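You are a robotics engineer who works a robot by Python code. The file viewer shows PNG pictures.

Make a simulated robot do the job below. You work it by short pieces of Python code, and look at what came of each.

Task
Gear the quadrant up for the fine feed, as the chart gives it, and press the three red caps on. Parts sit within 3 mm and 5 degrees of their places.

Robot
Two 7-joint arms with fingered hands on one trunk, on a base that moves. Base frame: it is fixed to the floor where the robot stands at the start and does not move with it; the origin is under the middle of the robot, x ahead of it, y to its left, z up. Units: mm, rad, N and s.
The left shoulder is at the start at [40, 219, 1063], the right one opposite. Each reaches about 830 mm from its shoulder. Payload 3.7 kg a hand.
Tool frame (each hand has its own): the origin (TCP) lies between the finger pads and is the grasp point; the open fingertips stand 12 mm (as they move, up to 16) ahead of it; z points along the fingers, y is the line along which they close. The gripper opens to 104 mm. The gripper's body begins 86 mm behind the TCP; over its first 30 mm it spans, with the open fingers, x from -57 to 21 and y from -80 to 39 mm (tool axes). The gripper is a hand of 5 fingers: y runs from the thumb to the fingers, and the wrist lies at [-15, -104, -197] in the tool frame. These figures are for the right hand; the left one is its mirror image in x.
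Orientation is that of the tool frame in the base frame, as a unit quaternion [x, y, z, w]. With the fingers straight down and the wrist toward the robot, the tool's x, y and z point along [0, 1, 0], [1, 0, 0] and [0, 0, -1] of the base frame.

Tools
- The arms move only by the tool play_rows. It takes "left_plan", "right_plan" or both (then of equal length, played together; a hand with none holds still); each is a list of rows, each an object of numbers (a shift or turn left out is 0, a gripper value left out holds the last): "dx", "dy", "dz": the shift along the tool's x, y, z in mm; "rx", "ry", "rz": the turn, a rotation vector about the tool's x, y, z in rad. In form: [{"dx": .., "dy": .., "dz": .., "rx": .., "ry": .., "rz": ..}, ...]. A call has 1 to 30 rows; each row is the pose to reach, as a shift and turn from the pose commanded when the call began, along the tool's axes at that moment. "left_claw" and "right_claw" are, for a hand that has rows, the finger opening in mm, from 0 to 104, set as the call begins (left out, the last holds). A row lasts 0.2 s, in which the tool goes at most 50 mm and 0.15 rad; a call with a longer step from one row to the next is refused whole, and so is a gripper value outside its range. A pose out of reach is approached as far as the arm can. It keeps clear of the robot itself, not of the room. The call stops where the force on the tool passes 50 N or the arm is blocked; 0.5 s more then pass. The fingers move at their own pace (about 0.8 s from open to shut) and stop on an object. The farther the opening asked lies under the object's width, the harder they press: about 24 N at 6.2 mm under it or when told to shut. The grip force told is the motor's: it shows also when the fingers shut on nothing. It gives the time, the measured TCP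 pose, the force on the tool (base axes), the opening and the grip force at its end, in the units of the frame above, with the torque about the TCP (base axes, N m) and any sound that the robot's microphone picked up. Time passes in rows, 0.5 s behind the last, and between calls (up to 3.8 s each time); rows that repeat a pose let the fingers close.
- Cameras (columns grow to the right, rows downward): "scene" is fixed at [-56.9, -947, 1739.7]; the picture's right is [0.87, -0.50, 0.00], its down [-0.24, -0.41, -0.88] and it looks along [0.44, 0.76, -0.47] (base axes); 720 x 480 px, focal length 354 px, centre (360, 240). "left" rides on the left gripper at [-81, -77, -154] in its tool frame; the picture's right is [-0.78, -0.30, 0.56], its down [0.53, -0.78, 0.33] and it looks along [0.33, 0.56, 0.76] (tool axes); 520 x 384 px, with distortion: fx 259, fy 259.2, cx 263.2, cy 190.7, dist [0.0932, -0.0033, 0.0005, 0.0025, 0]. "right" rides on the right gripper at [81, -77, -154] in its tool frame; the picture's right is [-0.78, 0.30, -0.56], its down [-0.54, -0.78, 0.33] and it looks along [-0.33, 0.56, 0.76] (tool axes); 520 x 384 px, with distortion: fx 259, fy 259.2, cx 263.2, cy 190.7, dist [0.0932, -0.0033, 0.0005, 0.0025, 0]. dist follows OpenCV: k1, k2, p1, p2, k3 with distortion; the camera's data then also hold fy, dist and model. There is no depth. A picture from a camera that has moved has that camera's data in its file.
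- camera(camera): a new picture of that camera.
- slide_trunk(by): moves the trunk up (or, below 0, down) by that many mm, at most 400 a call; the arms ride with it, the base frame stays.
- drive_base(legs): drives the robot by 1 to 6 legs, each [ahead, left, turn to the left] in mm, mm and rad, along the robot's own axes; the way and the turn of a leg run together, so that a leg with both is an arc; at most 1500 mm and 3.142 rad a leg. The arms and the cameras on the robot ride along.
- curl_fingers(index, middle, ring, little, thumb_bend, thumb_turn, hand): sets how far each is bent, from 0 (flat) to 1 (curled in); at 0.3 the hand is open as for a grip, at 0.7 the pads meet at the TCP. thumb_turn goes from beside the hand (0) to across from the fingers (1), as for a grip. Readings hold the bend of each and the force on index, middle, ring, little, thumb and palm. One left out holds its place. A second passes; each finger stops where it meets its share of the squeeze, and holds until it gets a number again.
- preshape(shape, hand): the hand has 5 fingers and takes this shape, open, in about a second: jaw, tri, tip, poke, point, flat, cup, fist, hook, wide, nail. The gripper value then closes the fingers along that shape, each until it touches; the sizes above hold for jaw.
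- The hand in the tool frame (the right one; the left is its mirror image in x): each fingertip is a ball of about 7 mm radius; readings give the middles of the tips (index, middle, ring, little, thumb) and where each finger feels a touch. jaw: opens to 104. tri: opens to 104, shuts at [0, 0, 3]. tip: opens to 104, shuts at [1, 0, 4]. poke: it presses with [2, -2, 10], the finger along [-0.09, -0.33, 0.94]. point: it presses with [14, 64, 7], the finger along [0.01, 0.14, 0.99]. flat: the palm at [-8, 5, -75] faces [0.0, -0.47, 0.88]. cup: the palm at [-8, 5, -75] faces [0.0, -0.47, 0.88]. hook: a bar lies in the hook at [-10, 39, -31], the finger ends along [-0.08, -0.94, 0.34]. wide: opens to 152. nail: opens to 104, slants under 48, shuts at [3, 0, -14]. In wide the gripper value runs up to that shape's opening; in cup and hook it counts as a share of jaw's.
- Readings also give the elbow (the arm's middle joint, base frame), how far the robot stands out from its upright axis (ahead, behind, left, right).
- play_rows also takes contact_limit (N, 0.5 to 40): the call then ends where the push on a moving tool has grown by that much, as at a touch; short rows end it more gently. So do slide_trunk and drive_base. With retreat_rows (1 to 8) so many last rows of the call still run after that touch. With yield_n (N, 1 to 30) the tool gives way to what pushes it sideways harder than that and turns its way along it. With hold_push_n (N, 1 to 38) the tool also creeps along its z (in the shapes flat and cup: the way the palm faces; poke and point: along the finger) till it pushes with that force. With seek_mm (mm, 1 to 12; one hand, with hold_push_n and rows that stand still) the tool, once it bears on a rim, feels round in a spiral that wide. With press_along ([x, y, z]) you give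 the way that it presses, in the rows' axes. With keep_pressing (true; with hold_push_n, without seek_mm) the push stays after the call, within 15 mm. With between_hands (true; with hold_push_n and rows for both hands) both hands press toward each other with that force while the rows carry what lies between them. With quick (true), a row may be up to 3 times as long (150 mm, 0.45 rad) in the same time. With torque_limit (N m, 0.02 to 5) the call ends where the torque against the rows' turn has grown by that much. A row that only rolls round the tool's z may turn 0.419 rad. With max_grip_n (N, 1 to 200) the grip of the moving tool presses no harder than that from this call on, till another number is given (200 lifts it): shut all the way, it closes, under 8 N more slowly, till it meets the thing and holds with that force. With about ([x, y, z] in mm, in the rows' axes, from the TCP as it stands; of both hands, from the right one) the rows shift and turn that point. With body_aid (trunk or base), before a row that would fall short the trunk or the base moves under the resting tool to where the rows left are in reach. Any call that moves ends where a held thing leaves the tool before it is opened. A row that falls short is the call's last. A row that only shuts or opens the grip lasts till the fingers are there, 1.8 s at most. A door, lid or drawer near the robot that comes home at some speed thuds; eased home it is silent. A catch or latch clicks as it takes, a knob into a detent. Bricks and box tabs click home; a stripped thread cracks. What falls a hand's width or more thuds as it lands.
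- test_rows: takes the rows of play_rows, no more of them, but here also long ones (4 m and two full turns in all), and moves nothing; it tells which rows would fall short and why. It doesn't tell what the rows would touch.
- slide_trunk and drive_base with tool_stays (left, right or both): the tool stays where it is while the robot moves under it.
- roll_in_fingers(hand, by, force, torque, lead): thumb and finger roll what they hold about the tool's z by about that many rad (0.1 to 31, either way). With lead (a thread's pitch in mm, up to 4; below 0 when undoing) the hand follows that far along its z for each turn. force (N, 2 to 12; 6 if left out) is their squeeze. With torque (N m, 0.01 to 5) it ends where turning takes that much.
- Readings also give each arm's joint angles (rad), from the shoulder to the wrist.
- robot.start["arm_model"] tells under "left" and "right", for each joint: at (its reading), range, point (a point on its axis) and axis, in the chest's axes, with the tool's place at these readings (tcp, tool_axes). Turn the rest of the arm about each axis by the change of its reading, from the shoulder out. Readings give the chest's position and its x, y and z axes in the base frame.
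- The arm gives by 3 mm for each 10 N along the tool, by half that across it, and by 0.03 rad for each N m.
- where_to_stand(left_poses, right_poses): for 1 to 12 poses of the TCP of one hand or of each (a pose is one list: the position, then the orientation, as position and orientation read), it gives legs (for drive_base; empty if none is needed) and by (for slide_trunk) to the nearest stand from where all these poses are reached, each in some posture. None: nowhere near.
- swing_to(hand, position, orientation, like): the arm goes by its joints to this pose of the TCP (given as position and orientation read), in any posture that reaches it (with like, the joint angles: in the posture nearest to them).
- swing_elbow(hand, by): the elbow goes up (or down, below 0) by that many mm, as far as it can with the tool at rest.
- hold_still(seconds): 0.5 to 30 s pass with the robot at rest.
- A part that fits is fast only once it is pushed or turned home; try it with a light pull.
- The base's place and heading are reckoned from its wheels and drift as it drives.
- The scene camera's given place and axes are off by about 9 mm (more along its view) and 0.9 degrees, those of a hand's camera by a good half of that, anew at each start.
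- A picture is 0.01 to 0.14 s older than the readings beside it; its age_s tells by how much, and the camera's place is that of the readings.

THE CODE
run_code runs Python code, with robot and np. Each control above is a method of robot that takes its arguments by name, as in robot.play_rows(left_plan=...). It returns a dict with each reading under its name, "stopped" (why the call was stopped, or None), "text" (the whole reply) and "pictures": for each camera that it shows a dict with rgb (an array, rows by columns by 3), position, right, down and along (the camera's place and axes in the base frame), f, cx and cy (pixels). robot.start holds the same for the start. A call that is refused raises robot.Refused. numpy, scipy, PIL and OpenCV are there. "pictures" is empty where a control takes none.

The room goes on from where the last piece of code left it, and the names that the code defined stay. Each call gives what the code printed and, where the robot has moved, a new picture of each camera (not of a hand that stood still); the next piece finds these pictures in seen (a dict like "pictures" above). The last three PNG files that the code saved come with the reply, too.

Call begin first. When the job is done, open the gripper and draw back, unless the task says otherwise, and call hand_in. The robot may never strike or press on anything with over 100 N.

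Request:
begin()

```text
The code runs in /workdir/runs/start0.
clock: 0.0
left_position: [492.3, -19.8, 1149.2]
left_orientation: [0.707, 0.707, -0.001, -0.001]
left_ft_force: [-0.2, 0.0, 0.7]
left_wrist_torque: [-0.02, 0.02, 0.0]
left_finger_gap: 103.5
left_grasp_force: 0.1
left_shape: jaw
left_bend: [0.3, 0.3, 0.3, 0.3, 0.3, 0.97]
left_finger forces: [0.0, 0.0, 0.0, 0.0, 0.0, 0.0]
left_fingertips: [[-6.8, 58.1, 3.9], [10.9, 59.2, 4.2], [27.5, 60.3, -0.1], [42.6, 57.6, -18.6], [0.0, -59.4, 2.5]]
left_joint angles: [1.906, 0.091, -1.035, 1.356, 1.127, -1.967, 1.091]
left_elbow: [337.1, 231.1, 1173.9]
right_position: [386.9, -302.9, 1127.1]
right_orientation: [0.707, 0.707, 0.0, -0.001]
right_ft_force: [0.1, 0.8, -0.2]
right_wrist_torque: [0.01, 0.02, -0.03]
right_finger_gap: 103.7
right_grasp_force: 0.1
right_shape: jaw
right_bend: [0.3, 0.3, 0.3, 0.3, 0.3, 0.97]
right_finger forces: [0.0, 0.1, 0.1, 0.0, 0.0, 0.0]
right_fingertips: [[6.4, 58.3, 2.7], [-12.0, 59.2, 4.6], [-27.8, 58.6, -0.1], [-43.2, 56.5, -18.4], [0.1, -58.5, 2.0]]
right_joint angles: [0.098, 2.222, 0.454, 1.972, -1.115, 1.204, -2.505]
right_elbow: [37.2, -465.6, 1263.9]
trunk travel left (down, up): [-300.0, 171.0]
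robot x, y, heading: [-0.5, 1.6, -0.002]
stands out: [569.0, 399.0, 302.0, 548.0]
chest position: [0.2, -1.0, 1061.9]
chest axes: [[1.0, 0.0, -0.001], [0.0, 1.0, 0.0016], [0.001, -0.0016, 1.0]]
at 0 s; pictures: scene, right, left
```

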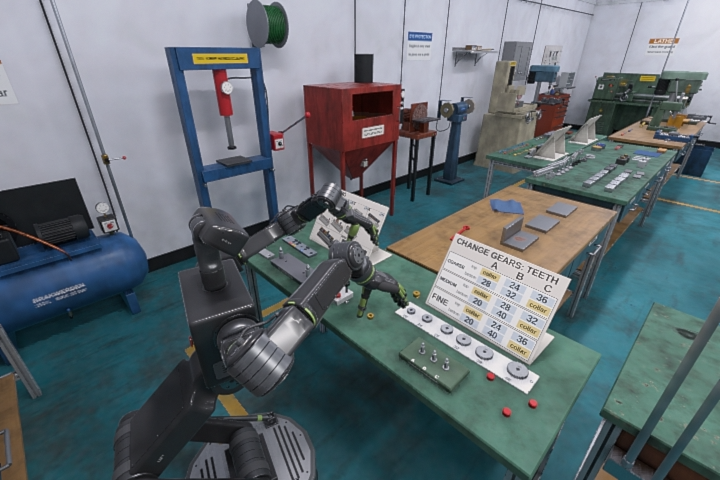

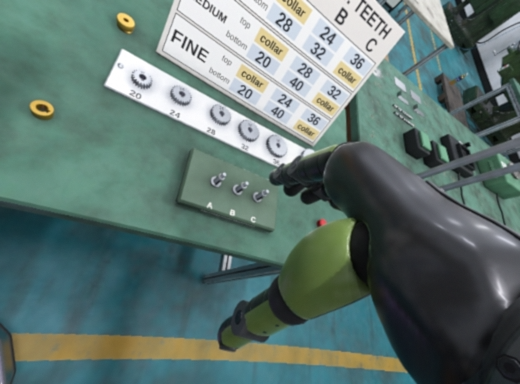

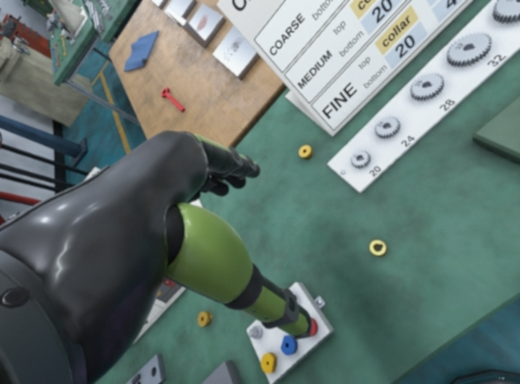

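```python
from PIL import Image
import cv2, json
S=robot.start
print(S.keys())
for k,v in S['pictures'].items():
    print(k,{a:b for a,b in v.items() if a!='rgb'})
def crop(p,box,scale,name):
    im=Image.fromarray(p['rgb']).crop(box)
    im=im.resize((int(im.width*scale),int(im.height*scale)),Image.LANCZOS)
    im.save(name)
crop(S['pictures']['scene'],(330,220,610,440),4,'a.png')
crop(S['pictures']['right'],(0,0,420,260),3,'b.png')
crop(S['pictures']['scene'],(230,170,430,340),5,'c.png')
print(S['arm_model'])
```

```text
dict_keys(['stopped', 'text', 'clock', 'left_position', 'left_orientation', 'left_ft_force', 'left_wrist_torque', 'left_finger_gap', 'left_grasp_force', 'left_shape', 'left_bend', 'left_finger forces', 'left_fingertips', 'left_joint angles', 'left_elbow', 'right_position', 'right_orientation', 'right_ft_force', 'right_wrist_torque', 'right_finger_gap', 'right_grasp_force', 'right_shape', 'right_bend', 'right_finger forces', 'right_fingertips', 'right_joint angles', 'right_elbow', 'trunk travel left (down, up)', 'robot x, y, heading', 'stands out', 'chest position', 'chest axes', 'pictures', 'arm_model'])
scene {'position': array([ -56.9, -947. , 1739.7]), 'right': array([ 0.8656, -0.5008,  0.    ]), 'down': array([-0.2358, -0.4076, -0.8822]), 'along': array([ 0.4418,  0.7636, -0.4709]), 'f': 354.1, 'cx': 360.0, 'cy': 240.0, 'age_s': 0.091}
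right {'position': array([ 311.7, -219.8, 1281.2]), 'right': array([ 0.2962, -0.7781,  0.5538]), 'down': array([-0.7773, -0.5335, -0.3337]), 'along': array([ 0.555 , -0.3317, -0.7629]), 'f': 259.0, 'cx': 263.2, 'cy': 190.7, 'fy': 259.2, 'dist': array([ 0.0932, -0.0033,  0.0005,  0.0025,  0.    ]), 'model': 'radial', 'age_s': 0.044}
left {'position': array([ 416., -100., 1302.]), 'right': array([-0.297 , -0.7757, -0.5569]), 'down': array([-0.7783,  0.5345, -0.3294]), 'along': array([ 0.5532,  0.3355, -0.7624]), 'f': 259.0, 'cx': 263.2, 'cy': 190.7, 'fy': 259.2, 'dist': array([ 0.0932, -0.0033,  0.0005,  0.0025,  0.    ]), 'model': 'radial', 'age_s': 0.043}
{'left': {'at': [1.9066, 0.09058, -1.03568, 1.35525, 1.12836, -1.96716, 1.09066], 'range': [[-1.15192, 2.96706], [-0.40143, 2.56563], [-2.56563, 2.56563], [0.03491, 2.51327], [-2.86234, 2.86234], [-2.00713, 2.00713], [-3.00197, 3.00197]], 'point': [[38.9, 152.3, 0.4], [38.9, 220.8, 0.3], [128.3, 229.5, 31.6], [335.1, 232.6, 114.8], [364.0, 161.5, 172.2], [385.6, -1.1, 285.1], [418.7, -1.2, 241.2]], 'axis': [[0.0, -1.0, 0.0016], [-0.3306, 0.0015, 0.9438], [-0.9399, -0.091, -0.3291], [0.3279, -0.509, -0.7958], [-0.1081, 0.8166, -0.5669], [-0.7077, -0.4637, -0.533], [-0.6023, 0.0017, 0.7982]], 'slides': [False, False, False, False, False, False, False], 'tcp': [490.2, -16.5, 87.9], 'tool_axes': [[-0.0007, 1.0, -0.0026], [1.0, 0.0007, 0.0007], [0.0007, -0.0026, -1.0]]}, 'right': {'at': [0.09791, 2.22233, 0.45431, 1.97257, -1.11596, 1.20393, -2.50385], 'range': [[-1.15192, 2.96706], [-0.40143, 2.56563], [-2.56563, 2.56563], [0.03491, 2.51327], [-2.86234, 2.86234], [-2.00713, 2.00713], [-3.00197, 3.00197]], 'point': [[38.9, -148.9, 0.9], [38.9, -217.4, 1.0], [33.2, -293.0, 58.5], [37.1, -464.0, 201.5], [119.0, -424.5, 231.5],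 [281.2, -313.7, 264.2], [314.4, -313.8, 220.3]], 'axis': [[0.0, -1.0, 0.0016], [-0.9951, -0.0002, -0.0988], [-0.0599, -0.7942, 0.6047], [-0.5074, 0.5459, 0.6668], [0.8146, 0.5561, 0.1645], [-0.4753, 0.8028, -0.36], [0.6024, -0.0013, -0.7982]], 'slides': [False, False, False, False, False, False, False], 'tcp': [385.8, -299.0, 67.0], 'tool_axes': [[-0.0002, 1.0, -0.0017], [1.0, 0.0002, 0.0007], [0.0007, -0.0017, -1.0]]}}
at 0 s; pictures: a.png, b.png, c.png
```

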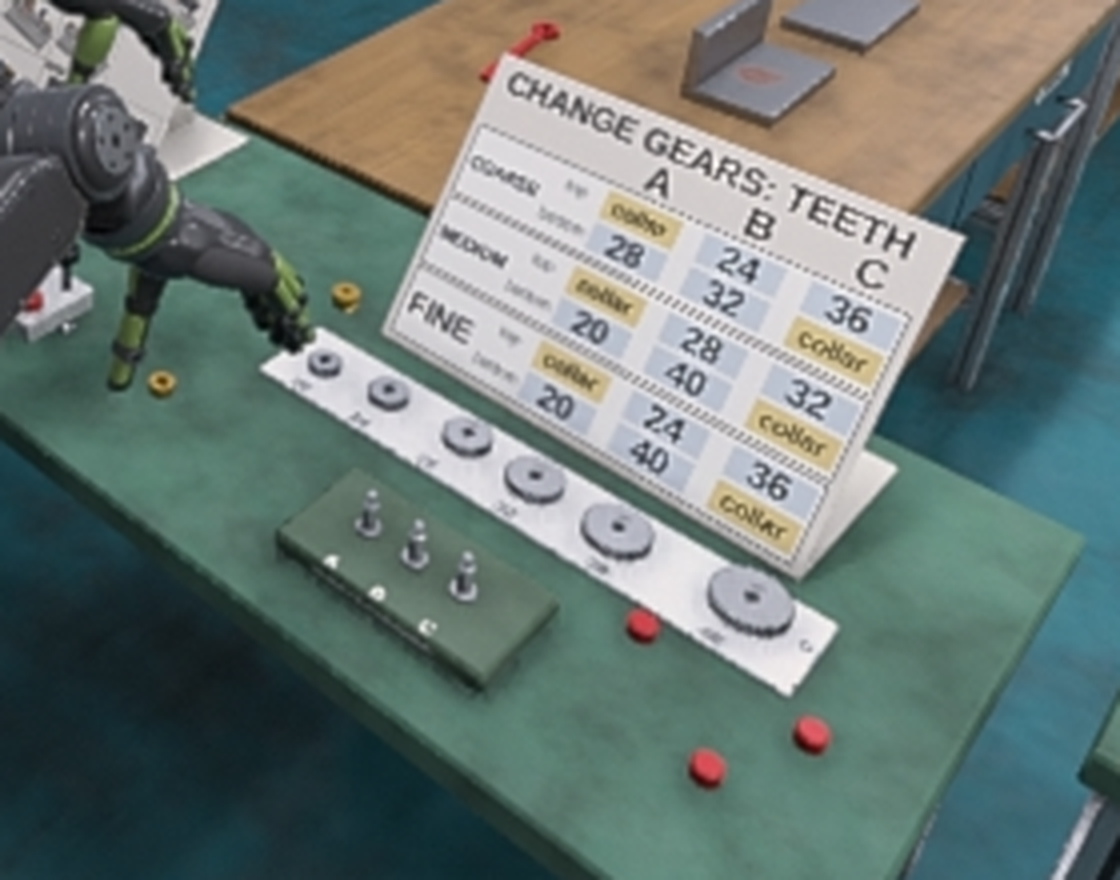

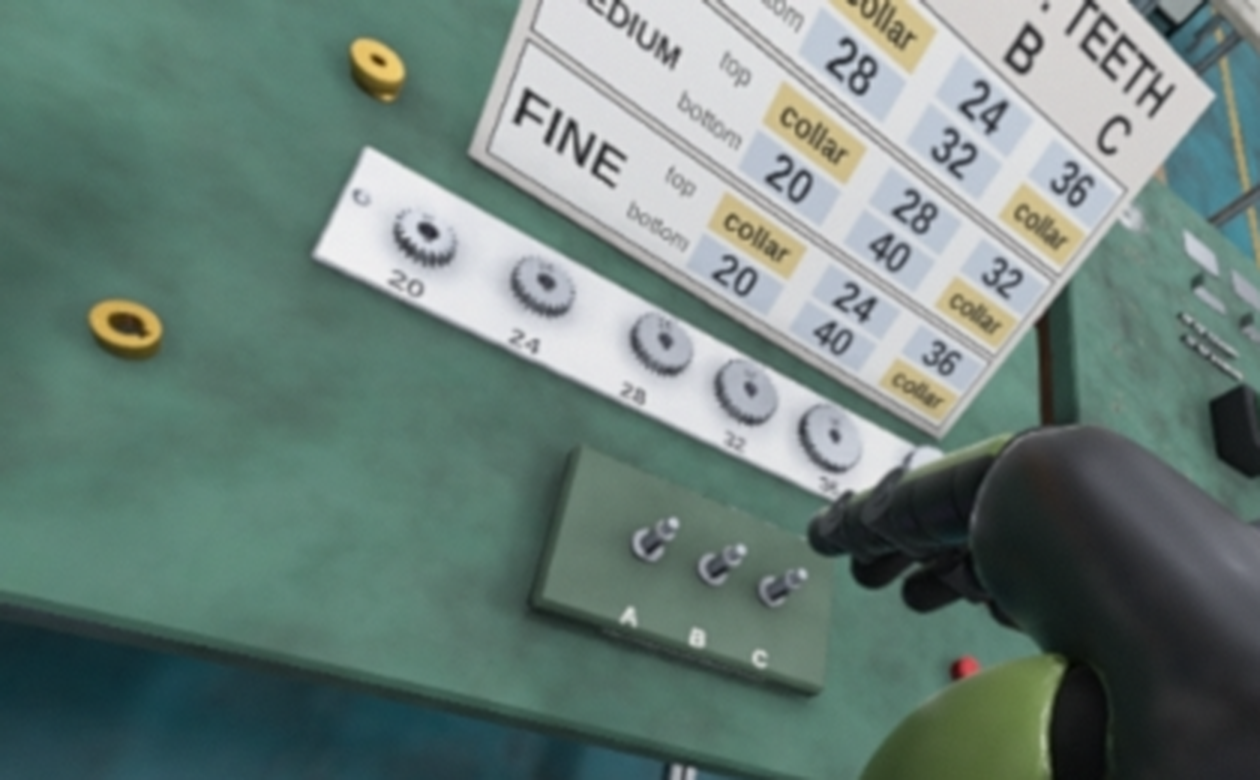

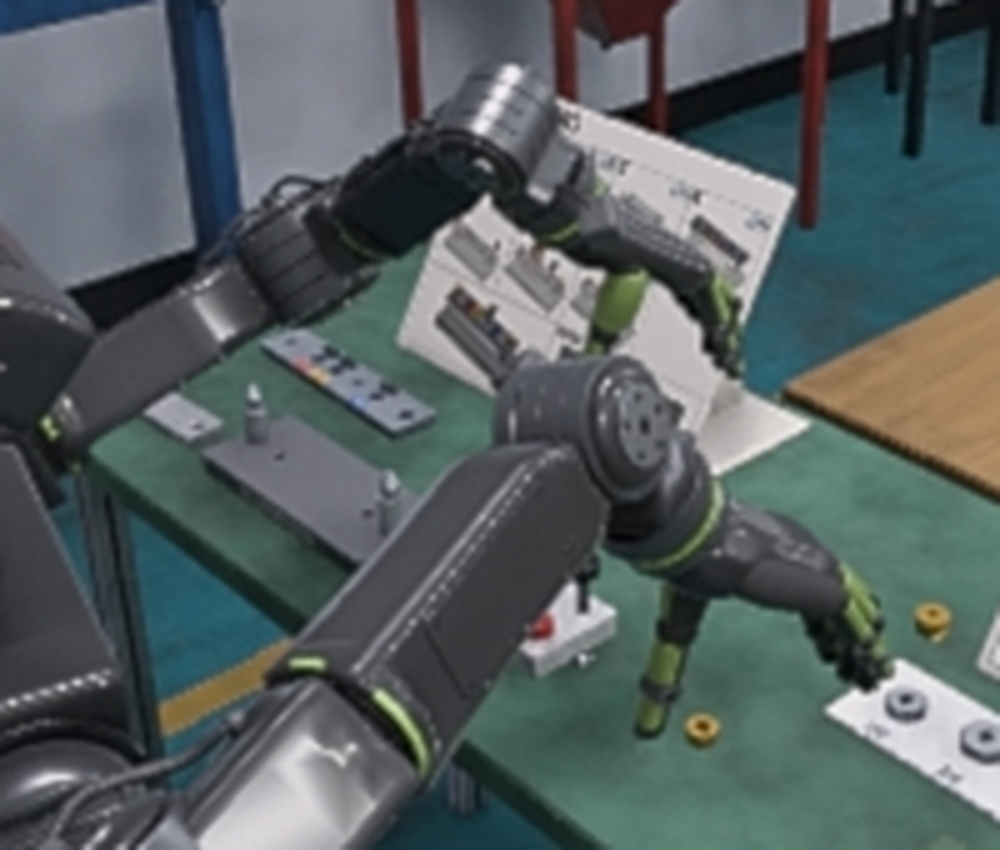

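```python
from scipy.spatial.transform import Rotation as Rot
def ray(p,u,v):
    if 'dist' in p:
        K=np.array([[p['f'],0,p['cx']],[0,p['fy'],p['cy']],[0,0,1.]])
        x,y=cv2.undistortPoints(np.array([[[u,v]]],float),K,np.array(p['dist']))[0,0]
    else:
        x,y=(u-p['cx'])/p['f'],(v-p['cy'])/p['f']
    d=x*np.array(p['right'])+y*np.array(p['down'])+np.array(p['along'])
    return np.array(p['position'],float),d/np.linalg.norm(d)
def onz(p,u,v,z):
    o,d=ray(p,u,v); return o+d*(z-o[2])/d[2]
def proj(p,X):
    X=np.atleast_2d(np.array(X,float))-p['position']
    c=np.stack([X@p['right'],X@p['down'],X@p['along']],1)
    x,y=c[:,0]/c[:,2],c[:,1]/c[:,2]
    if 'dist' in p:
        k1,k2,p1,p2,k3=p['dist']; r2=x*x+y*y; s=1+k1*r2+k2*r2*r2
        x,y=x*s+2*p1*x*y+p2*(r2+2*x*x), y*s+p1*(r2+2*y*y)+2*p2*x*y
    return np.stack([x*p['f']+p['cx'],y*p.get('fy',p['f'])+p['cy']],1)
def tri(obs):
    A=np.zeros((3,3));b=np.zeros(3);L=[]
    for p,u,v in obs:
        o,d=ray(p,u,v);M=np.eye(3)-np.outer(d,d);A+=M;b+=M@o;L.append((o,M))
    X=np.linalg.solve(A,b)
    return X.round(1),[round(float(np.linalg.norm(M@(X-o))),1) for o,M in L]
P=S['pictures']
print('collar1',tri([(P['right'],41.7,108),(P['left'],378,247),(P['scene'],370.5,315.5)]))
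print('knob',tri([(P['right'],126,21),(P['left'],305,151),(P['scene'],416.5,293.5)]))
print('g20',tri([(P['right'],142,77),(P['left'],361,158),(P['scene'],411,310)]))
print('g24',tri([(P['right'],181,94),(P['left'],388,126),(P['scene'],427,318)]))
print('g28',tri([(P['right'],221,113.5),(P['left'],428,85),(P['scene'],447,328)]))
print('g32',tri([(P['right'],249,129.5),(P['left'],469,48),(P['scene'],464,339)]))
print('g36',tri([(P['right'],277.5,145),(P['scene'],485,351.5)]))
print('A',tri([(P['right'],224,174),(P['scene'],423,343.5)]))
print('B',tri([(P['right'],246.5,183),(P['scene'],434.5,351)]))
print('C',tri([(P['right'],267,191),(P['scene'],447,359)]))
crop(P['left'],(150,100,450,384),4,'a.png')
```

```text
collar1 (array([521.2, -46.3, 845.9]), [7.0, 7.5, 10.5])
knob (array([756.3, -26. , 855.1]), [7.2, 6.5, 12.2])
g20 (array([ 667.6, -105.2,  858.4]), [7.5, 6.6, 11.3])
g24 (array([ 694.2, -169.8,  856. ]), [7.8, 7.3, 12.0])
g28 (array([ 718.5, -251.2,  857.7]), [6.6, 6.6, 10.6])
g32 (array([ 734.8, -321.1,  855. ]), [6.6, 7.1, 11.2])
g36 (array([ 753.5, -398. ,  849.9]), [7.8, 7.8])
A (array([ 562.1, -302. ,  897.6]), [8.3, 8.3])
B (array([ 572.4, -346.8,  898.7]), [8.5, 8.5])
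C (array([ 584.3, -391.7,  898.4]), [8.4, 8.4])
at 0 s; pictures: a.png
```

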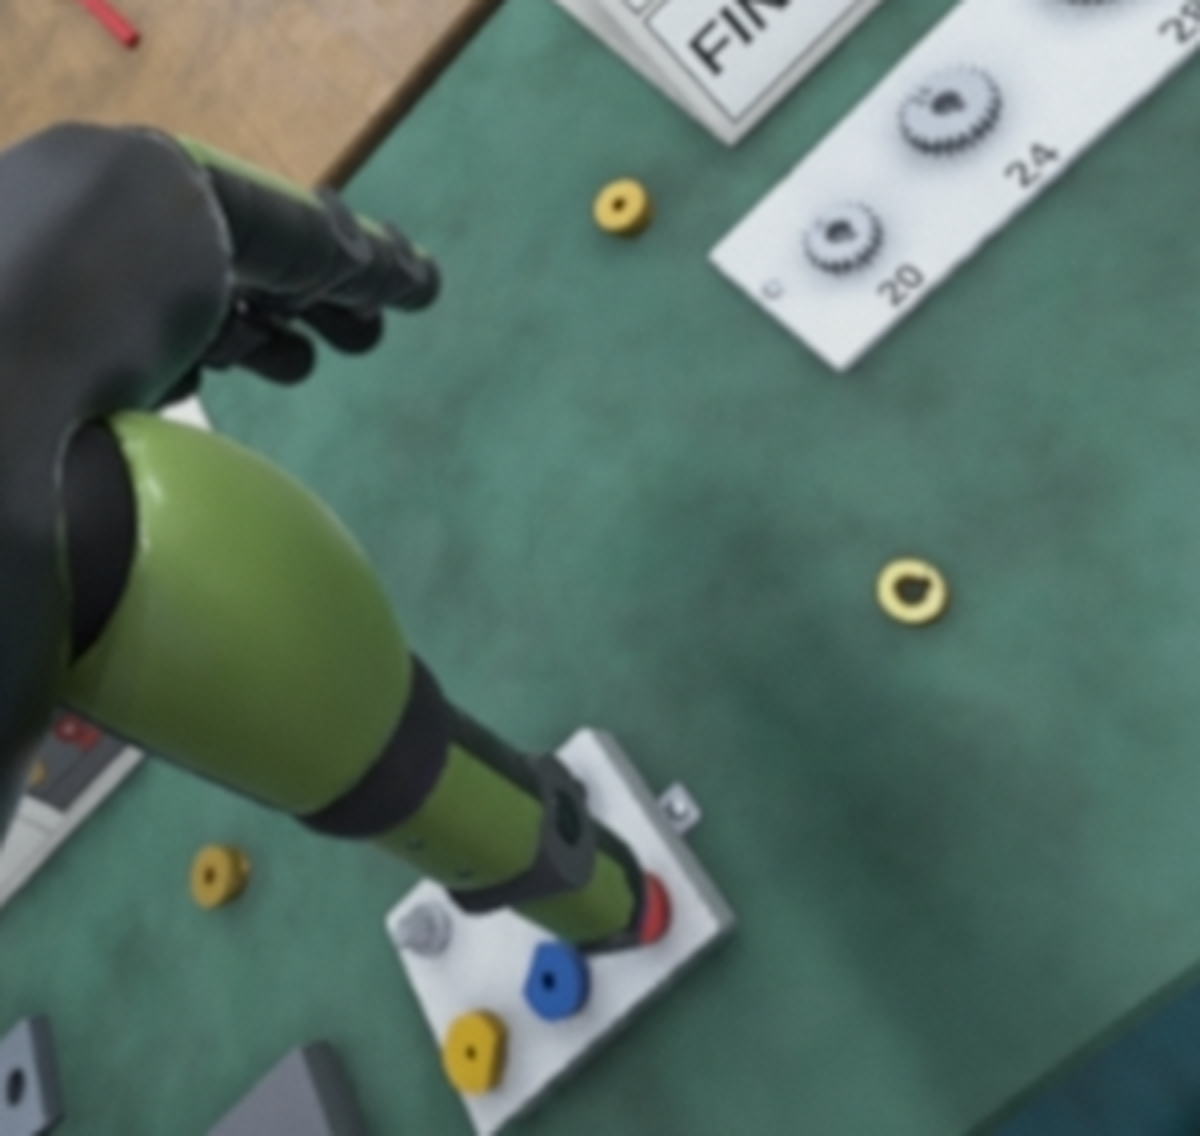

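```python
sc=P['scene']
for n,(u,v) in dict(fr=(528,479),br=(600,355),fl=(243,262),fe1=(330,322),fe2=(470,436),be=(440,274),cap1=(491,377),cap2=(533,404),cap3=(507,412),g40=(518,369),qa=(400,354),qb=(418,338),qc=(469,371),qd=(451,391),ch1=(426,303),ch2=(529,364)).items():
    print(n,onz(sc,u,v,850).round(0))
for n,(u,v) in dict(e1=(0,198),e2=(280,262),ch1=(157,51),ch2=(313,146)).items():
    print(n,onz(P['right'],u,v,840).round(0))
print(onz(P['left'],391,384,840),onz(P['left'],520,292,840))
Image.fromarray(sc['rgb']).resize((1440,960),Image.LANCZOS).save('a.png')
```

```text
fr [ 522. -738.  850.]
br [1061. -604.  850.]
fl [182. 582. 850.]
fe1 [357.  -9. 850.]
fe2 [ 481. -592.  850.]
be [927.  32. 850.]
cap1 [ 678. -486.  850.]
cap2 [ 707. -613.  850.]
cap3 [ 622. -593.  850.]
g40 [ 776. -507.  850.]
qa [ 490. -268.  850.]
qb [ 588. -239.  850.]
qc [ 636. -435.  850.]
qd [ 535. -463.  850.]
ch1 [ 738. -100.  850.]
ch2 [ 824. -511.  850.]
e1 [398. -87. 840.]
e2 [ 507. -504.  840.]
ch1 [771. -81. 840.]
ch2 [ 859. -506.  840.]
[368.82187371  29.97273581 840.        ] [ 417.74627811 -158.9417297   840.        ]
at 0 s; pictures: a.png
```

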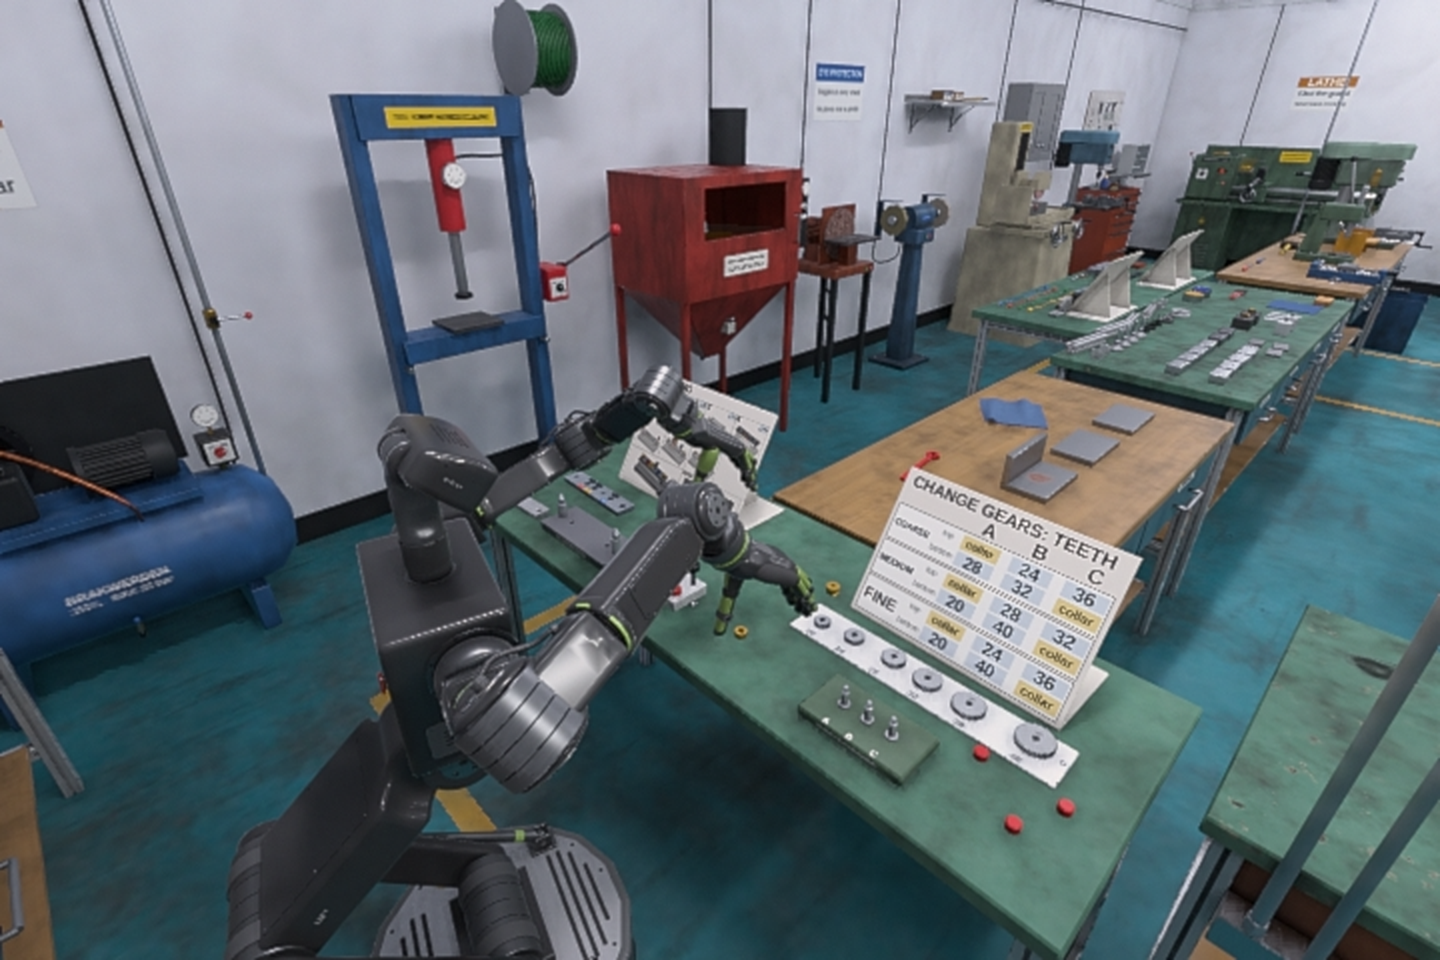

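```python
print('chart top',tri([(P['right'],404,32),(P['scene'],571,279.5)]))
last=dict(S)
def upd(r):
    global last
    last=dict(last); last.update({k:v for k,v in r.items()}); return r
def pose(h):
    return np.array(last[h+'_position'],float),Rot.from_quat(last[h+'_orientation'])
R0=Rot.from_matrix(np.array([[0,1,0],[1,0,0],[0,0,-1.]]).T)
def down(yaw_deg): return Rot.from_euler('z',yaw_deg,degrees=True)*R0
def rows_to(h,p,R=None,step=30,rstep=0.12,start=None,hold=0):
    p0,Q0=start if start else pose(h)
    if R is None: R=Q0
    d=Q0.inv().apply(np.array(p,float)-p0); rv=(Q0.inv()*R).as_rotvec()
    n=int(max(1,np.ceil(np.linalg.norm(d)/step),np.ceil(np.linalg.norm(rv)/rstep)))
    rows=[dict(zip(['dx','dy','dz','rx','ry','rz'],map(float,np.r_[d,rv]*(i+1)/n))) for i in range(n)]
    return rows+[rows[-1]]*hold
def brief(h):
    p,R=pose(h); z=R.apply([0,0,1]); y=R.apply([0,1,0])
    print(h,'pos',p.round(1),'yaw %.1f'%np.degrees(np.arctan2(y[1],y[0])),'z',z.round(3),'F',last[h+'_ft_force'],'T',last[h+'_wrist_torque'],'gap',last[h+'_finger_gap'],'grip',last[h+'_grasp_force'],'stopped:',last.get('stopped'))
def go(h,p,R=None,step=30,rstep=0.12,claw=None,quiet=False,hold=0,**kw):
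    rows=rows_to(h,p,R,step,rstep,hold=hold)
    assert len(rows)<=30,len(rows)
    a={h+'_plan':rows}
    if claw is not None: a[h+'_claw']=claw
    r=upd(robot.play_rows(**a,**kw))
    if not quiet: brief(h)
    return r
def test(h,p,R=None):
    rows=rows_to(h,p,R,45,0.14)
    r=robot.test_rows(**{h+'_plan':rows}); print(r['text']); return r
test('left',[420,230,1200])
r=go('left',[420,230,1200])
print(r['text'])
```

```text
chart top (array([ 993.3, -472. , 1106. ]), [7.7, 7.7])
every row is in reach
left fingertips at the last pose, as now bent (base frame): [[477.0, 225.0, 1197.0], [478.0, 242.0, 1196.0], [479.0, 259.0, 1200.0], [476.0, 274.0, 1219.0], [360.0, 231.0, 1198.0]]
left pos [ 419.8  232.6 1197.4] yaw 0.0 z [-0.003  0.    -1.   ] F [-0.3, -0.3, -0.1] T [0.04, 0.04, 0.0] gap 103.8 grip 0.1 stopped: None
clock: 2.5
left_position: [419.8, 232.6, 1197.4]
left_orientation: [0.707, 0.707, -0.001, -0.001]
left_ft_force: [-0.3, -0.3, -0.1]
left_wrist_torque: [0.04, 0.04, 0.0]
left_finger_gap: 103.8
left_grasp_force: 0.1
left_shape: jaw
left_bend: [0.3, 0.3, 0.3, 0.3, 0.3, 0.97]
left_finger forces: [0.0, 0.0, 0.0, 0.0, 0.1, 0.1]
left_fingertips: [[-6.8, 58.1, 3.9], [10.9, 59.2, 4.2], [27.5, 60.3, -0.1], [42.6, 57.6, -18.6], [0.0, -59.4, 2.5]]
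left_joint angles: [2.292, 0.86, -1.347, 1.7, 1.658, -1.841, 0.857]
left_elbow: [202.9, 443.1, 1210.8]
right_position: [387.3, -301.5, 1126.9]
right_orientation: [0.707, 0.707, 0.0, -0.001]
right_ft_force: [-0.2, 0.3, -0.7]
right_wrist_torque: [0.01, 0.03, 0.02]
right_finger_gap: 103.7
right_grasp_force: 0.0
right_shape: jaw
right_bend: [0.3, 0.3, 0.3, 0.3, 0.3, 0.97]
right_finger forces: [0.0, 0.0, 0.1, 0.0, 0.0, 0.0]
right_fingertips: [[6.4, 58.3, 2.7], [-12.0, 59.2, 4.6], [-27.8, 58.6, -0.1], [-43.2, 56.5, -18.4], [0.1, -58.5, 2.0]]
right_joint angles: [0.098, 2.218, 0.452, 1.974, -1.117, 1.204, -2.505]
right_elbow: [41.0, -465.3, 1263.4]
left joints allow a turn about the tool's z of: [1.92, -1.571]
trunk travel left (down, up): [-300.0, 171.0]
robot x, y, heading: [-0.5, 1.6, -0.002]
stands out: [496.0, 399.0, 518.0, 547.0]
chest position: [-1.1, -0.7, 1062.9]
chest axes: [[1.0, 0.0, -0.0005], [0.0, 1.0, 0.0004], [0.0005, -0.0004, 1.0]]
at 2 s; pictures: scene, left
```

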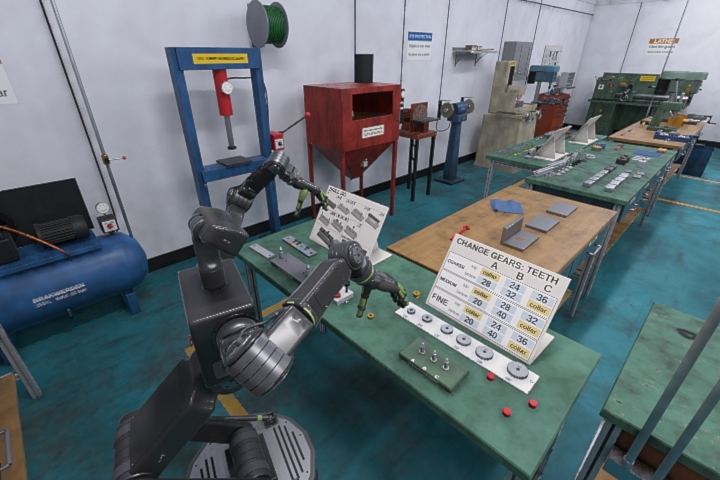

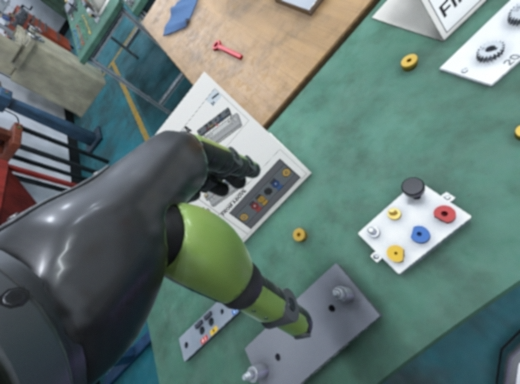

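```python
crop(seen['left'],(150,0,520,384),3,'a.png')
test('right',[520,-520,1120],down(0))
r=go('right',[520,-520,1120],down(0))
```

```text
right hand would fall short: row 5, 6 (row 5: joint 7 at its end (1 is at the shoulder); short by 16.0 mm and 0.0 rad; another posture of the arm reaches the last pose; with body_aid the robot looks for a place from which the rows are in reach)
right fingertips at the last pose, as now bent (base frame): [[578.0, -514.0, 1119.0], [579.0, -531.0, 1118.0], [579.0, -548.0, 1122.0], [577.0, -563.0, 1141.0], [461.0, -520.0, 1120.0]]
right pos [ 492.2 -472.7 1123.9] yaw -0.1 z [ 0.003 -0.    -1.   ] F [-0.9, -1.1, 0.4] T [0.01, -0.01, -0.05] gap 103.7 grip 0.0 stopped: None
at 6 s; pictures: scene, right, a.png
```

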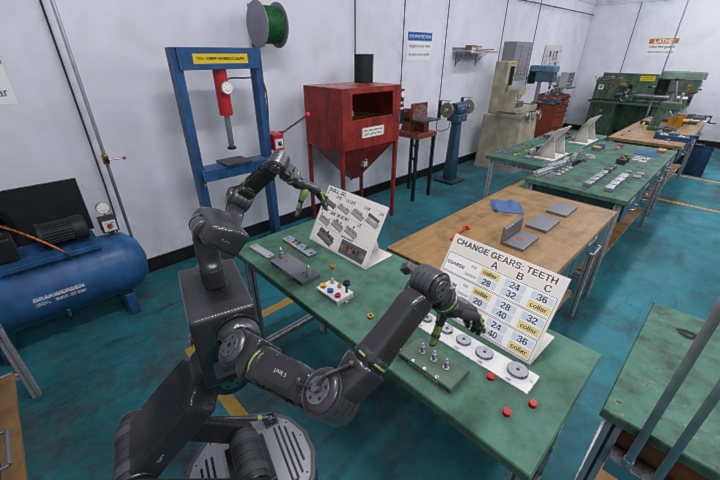

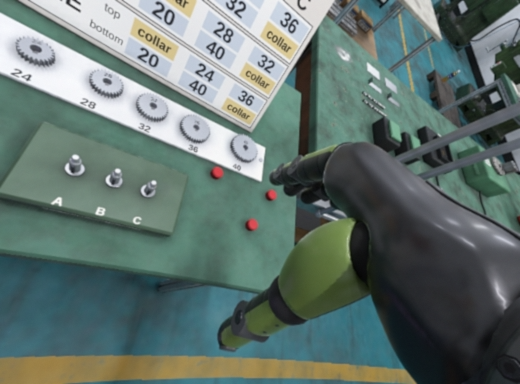

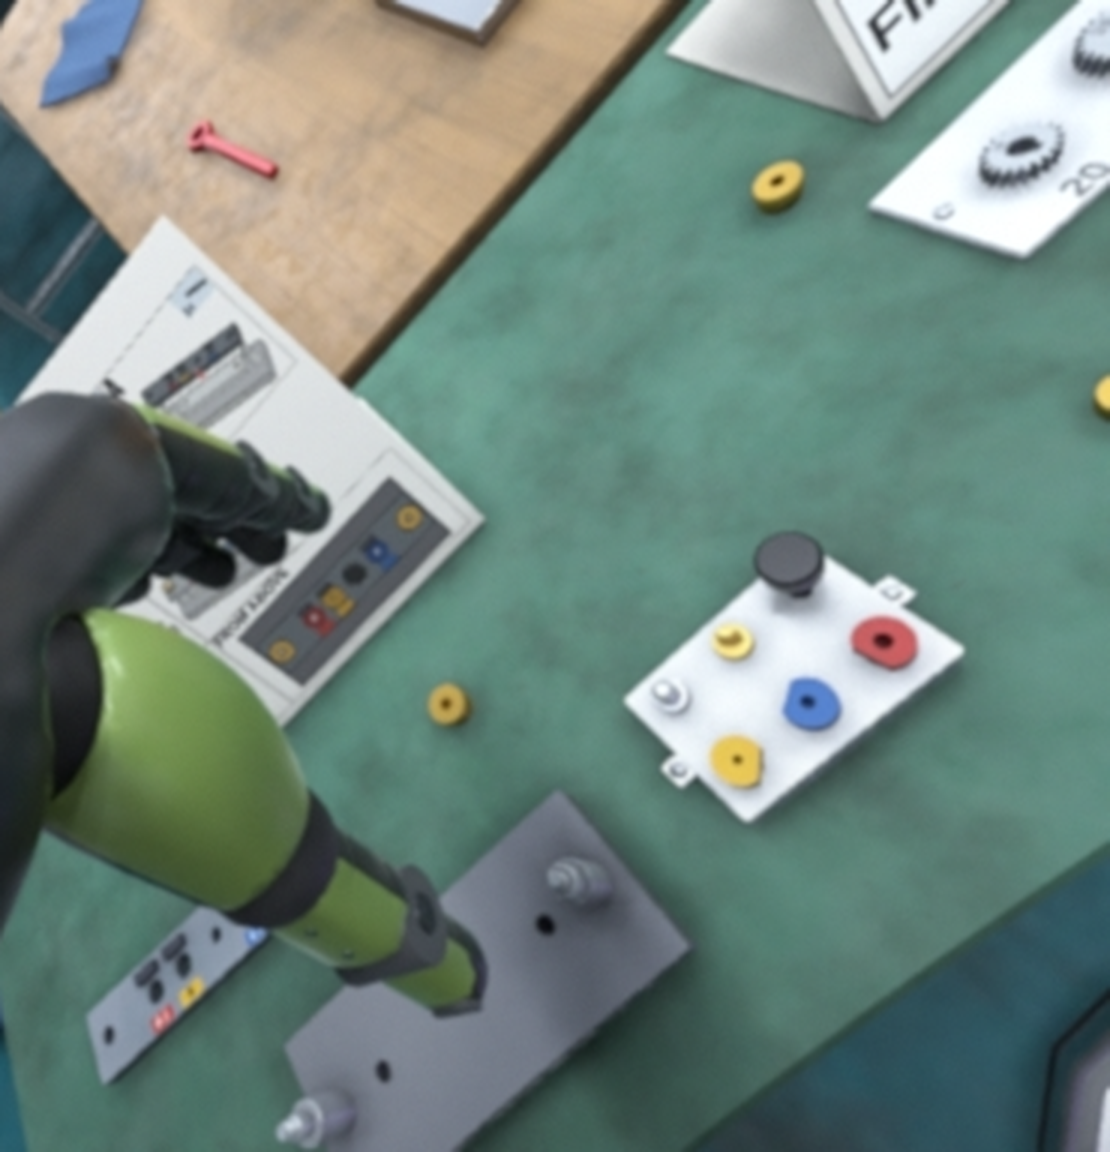

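```python
print(r['text'])
crop(seen['scene'],(230,170,430,340),6,'a.png')
crop(seen['right'],(0,20,320,280),4,'b.png')
```

```text
clock: 6.2
left_position: [421.1, 231.4, 1198.2]
left_orientation: [0.707, 0.707, 0.0, -0.002]
left_ft_force: [0.4, -0.2, 0.3]
left_wrist_torque: [0.02, 0.01, 0.0]
left_finger_gap: 103.8
left_grasp_force: 0.1
left_shape: jaw
left_bend: [0.3, 0.3, 0.3, 0.3, 0.3, 0.97]
left_finger forces: [0.0, 0.0, 0.0, 0.1, 0.0, 0.0]
left_fingertips: [[-6.8, 58.1, 3.9], [10.9, 59.2, 4.2], [27.5, 60.3, -0.1], [42.6, 57.6, -18.6], [0.0, -59.4, 2.5]]
left_joint angles: [2.313, 0.859, -1.375, 1.693, 1.669, -1.831, 0.853]
left_elbow: [201.7, 446.3, 1215.5]
right_position: [492.2, -472.7, 1123.9]
right_orientation: [0.708, 0.707, 0.001, 0.001]
right_ft_force: [-0.9, -1.1, 0.4]
right_wrist_torque: [0.01, -0.01, -0.05]
right_finger_gap: 103.7
right_grasp_force: 0.0
right_shape: jaw
right_bend: [0.3, 0.3, 0.3, 0.3, 0.3, 0.97]
right_finger forces: [0.0, 0.0, 0.0, 0.0, 0.0, 0.0]
right_fingertips: [[6.4, 58.3, 2.7], [-12.0, 59.2, 4.6], [-27.8, 58.6, -0.1], [-43.2, 56.5, -18.4], [0.1, -58.5, 2.0]]
right_joint angles: [-0.908, 1.958, 1.543, 1.316, -1.564, 1.557, -3.009]
right_elbow: [149.2, -503.6, 1149.6]
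right hand out of reach, approached as far as the arm can: row 8 (row 8: joint 7 at its end (1 is at the shoulder); short by 27.0 mm and 0.0 rad)
right joints allow a turn about the tool's z of: [1.92, 0.0]
trunk travel left (down, up): [-300.0, 171.0]
robot x, y, heading: [-0.5, 1.6, -0.002]
stands out: [567.0, 399.0, 517.0, 566.0]
chest position: [0.6, -0.9, 1062.2]
chest axes: [[1.0, 0.0, -0.001], [0.0, 1.0, 0.0008], [0.001, -0.0008, 1.0]]
at 6 s; pictures: a.png, b.png
```

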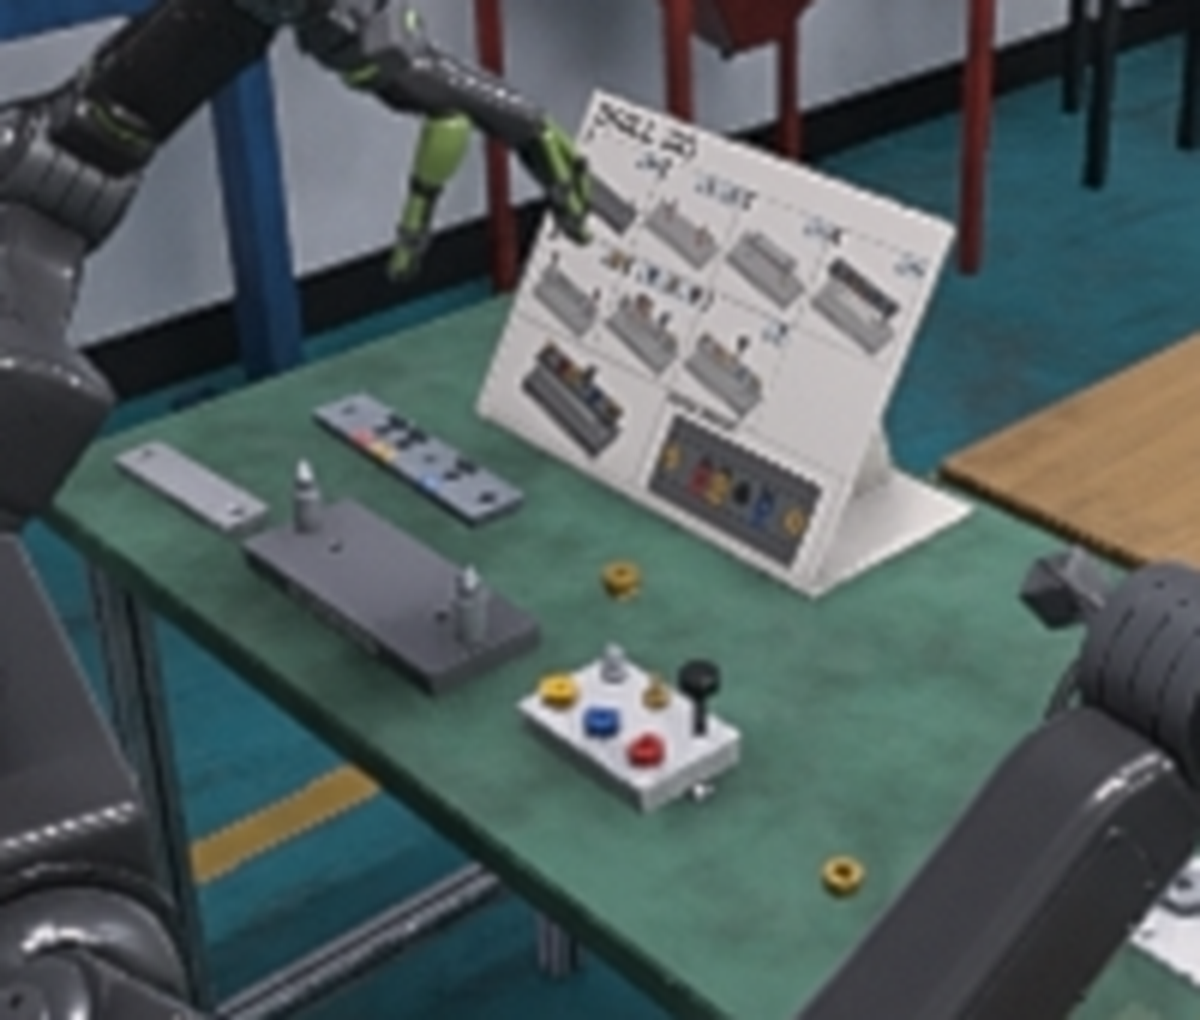

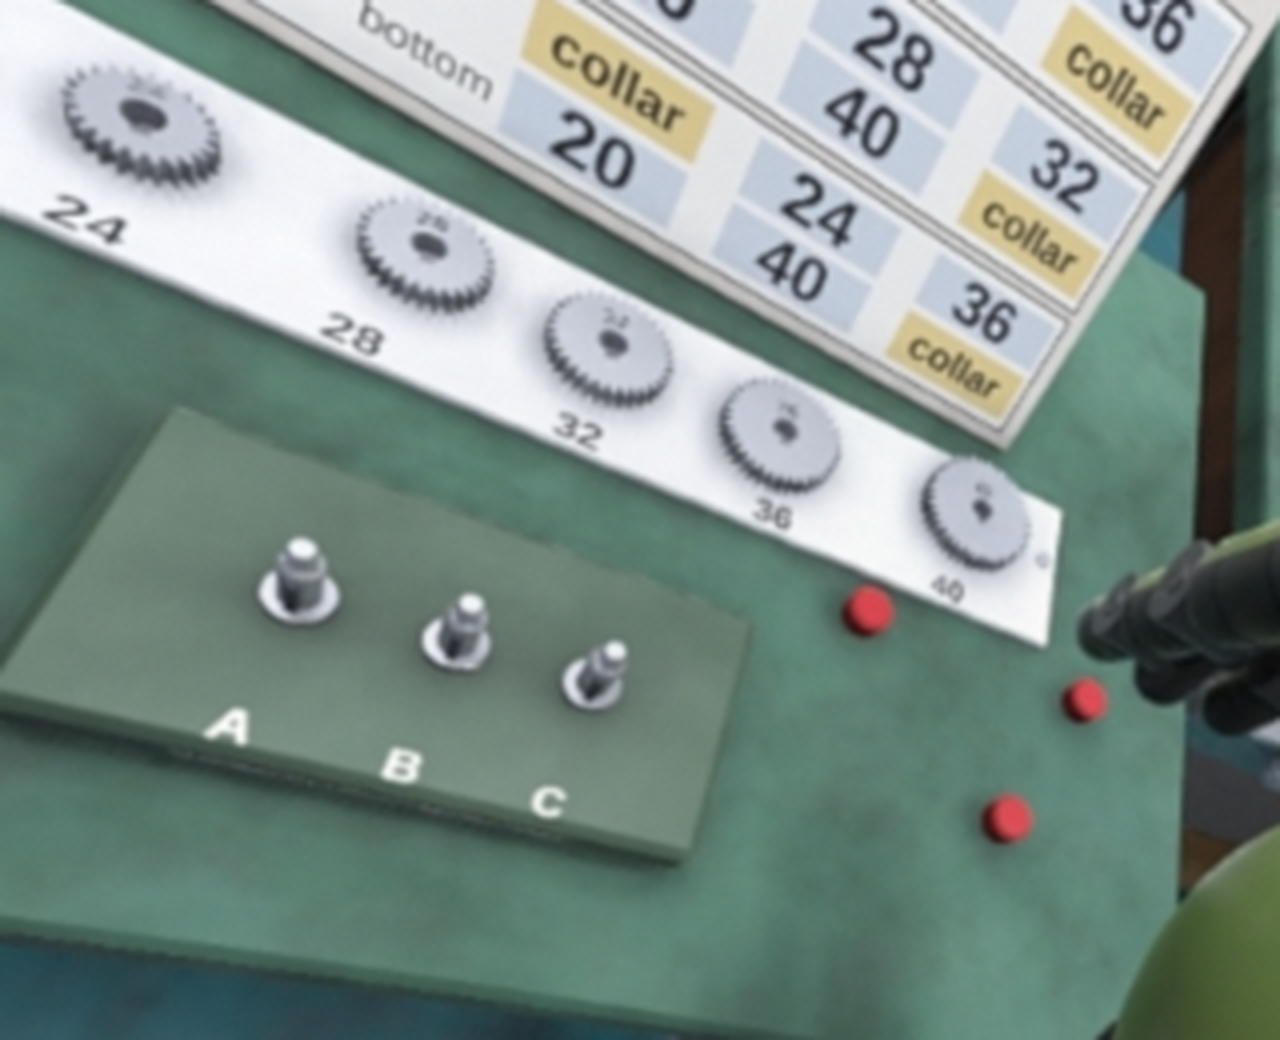

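```python
crop(seen['scene'],(380,170,640,330),5,'a.png')
crop(seen['scene'],(440,300,720,480),5,'b.png')
crop(seen['scene'],(180,270,460,480),4,'c.png')
```

```text
at 6 s; pictures: a.png, b.png, c.png
```

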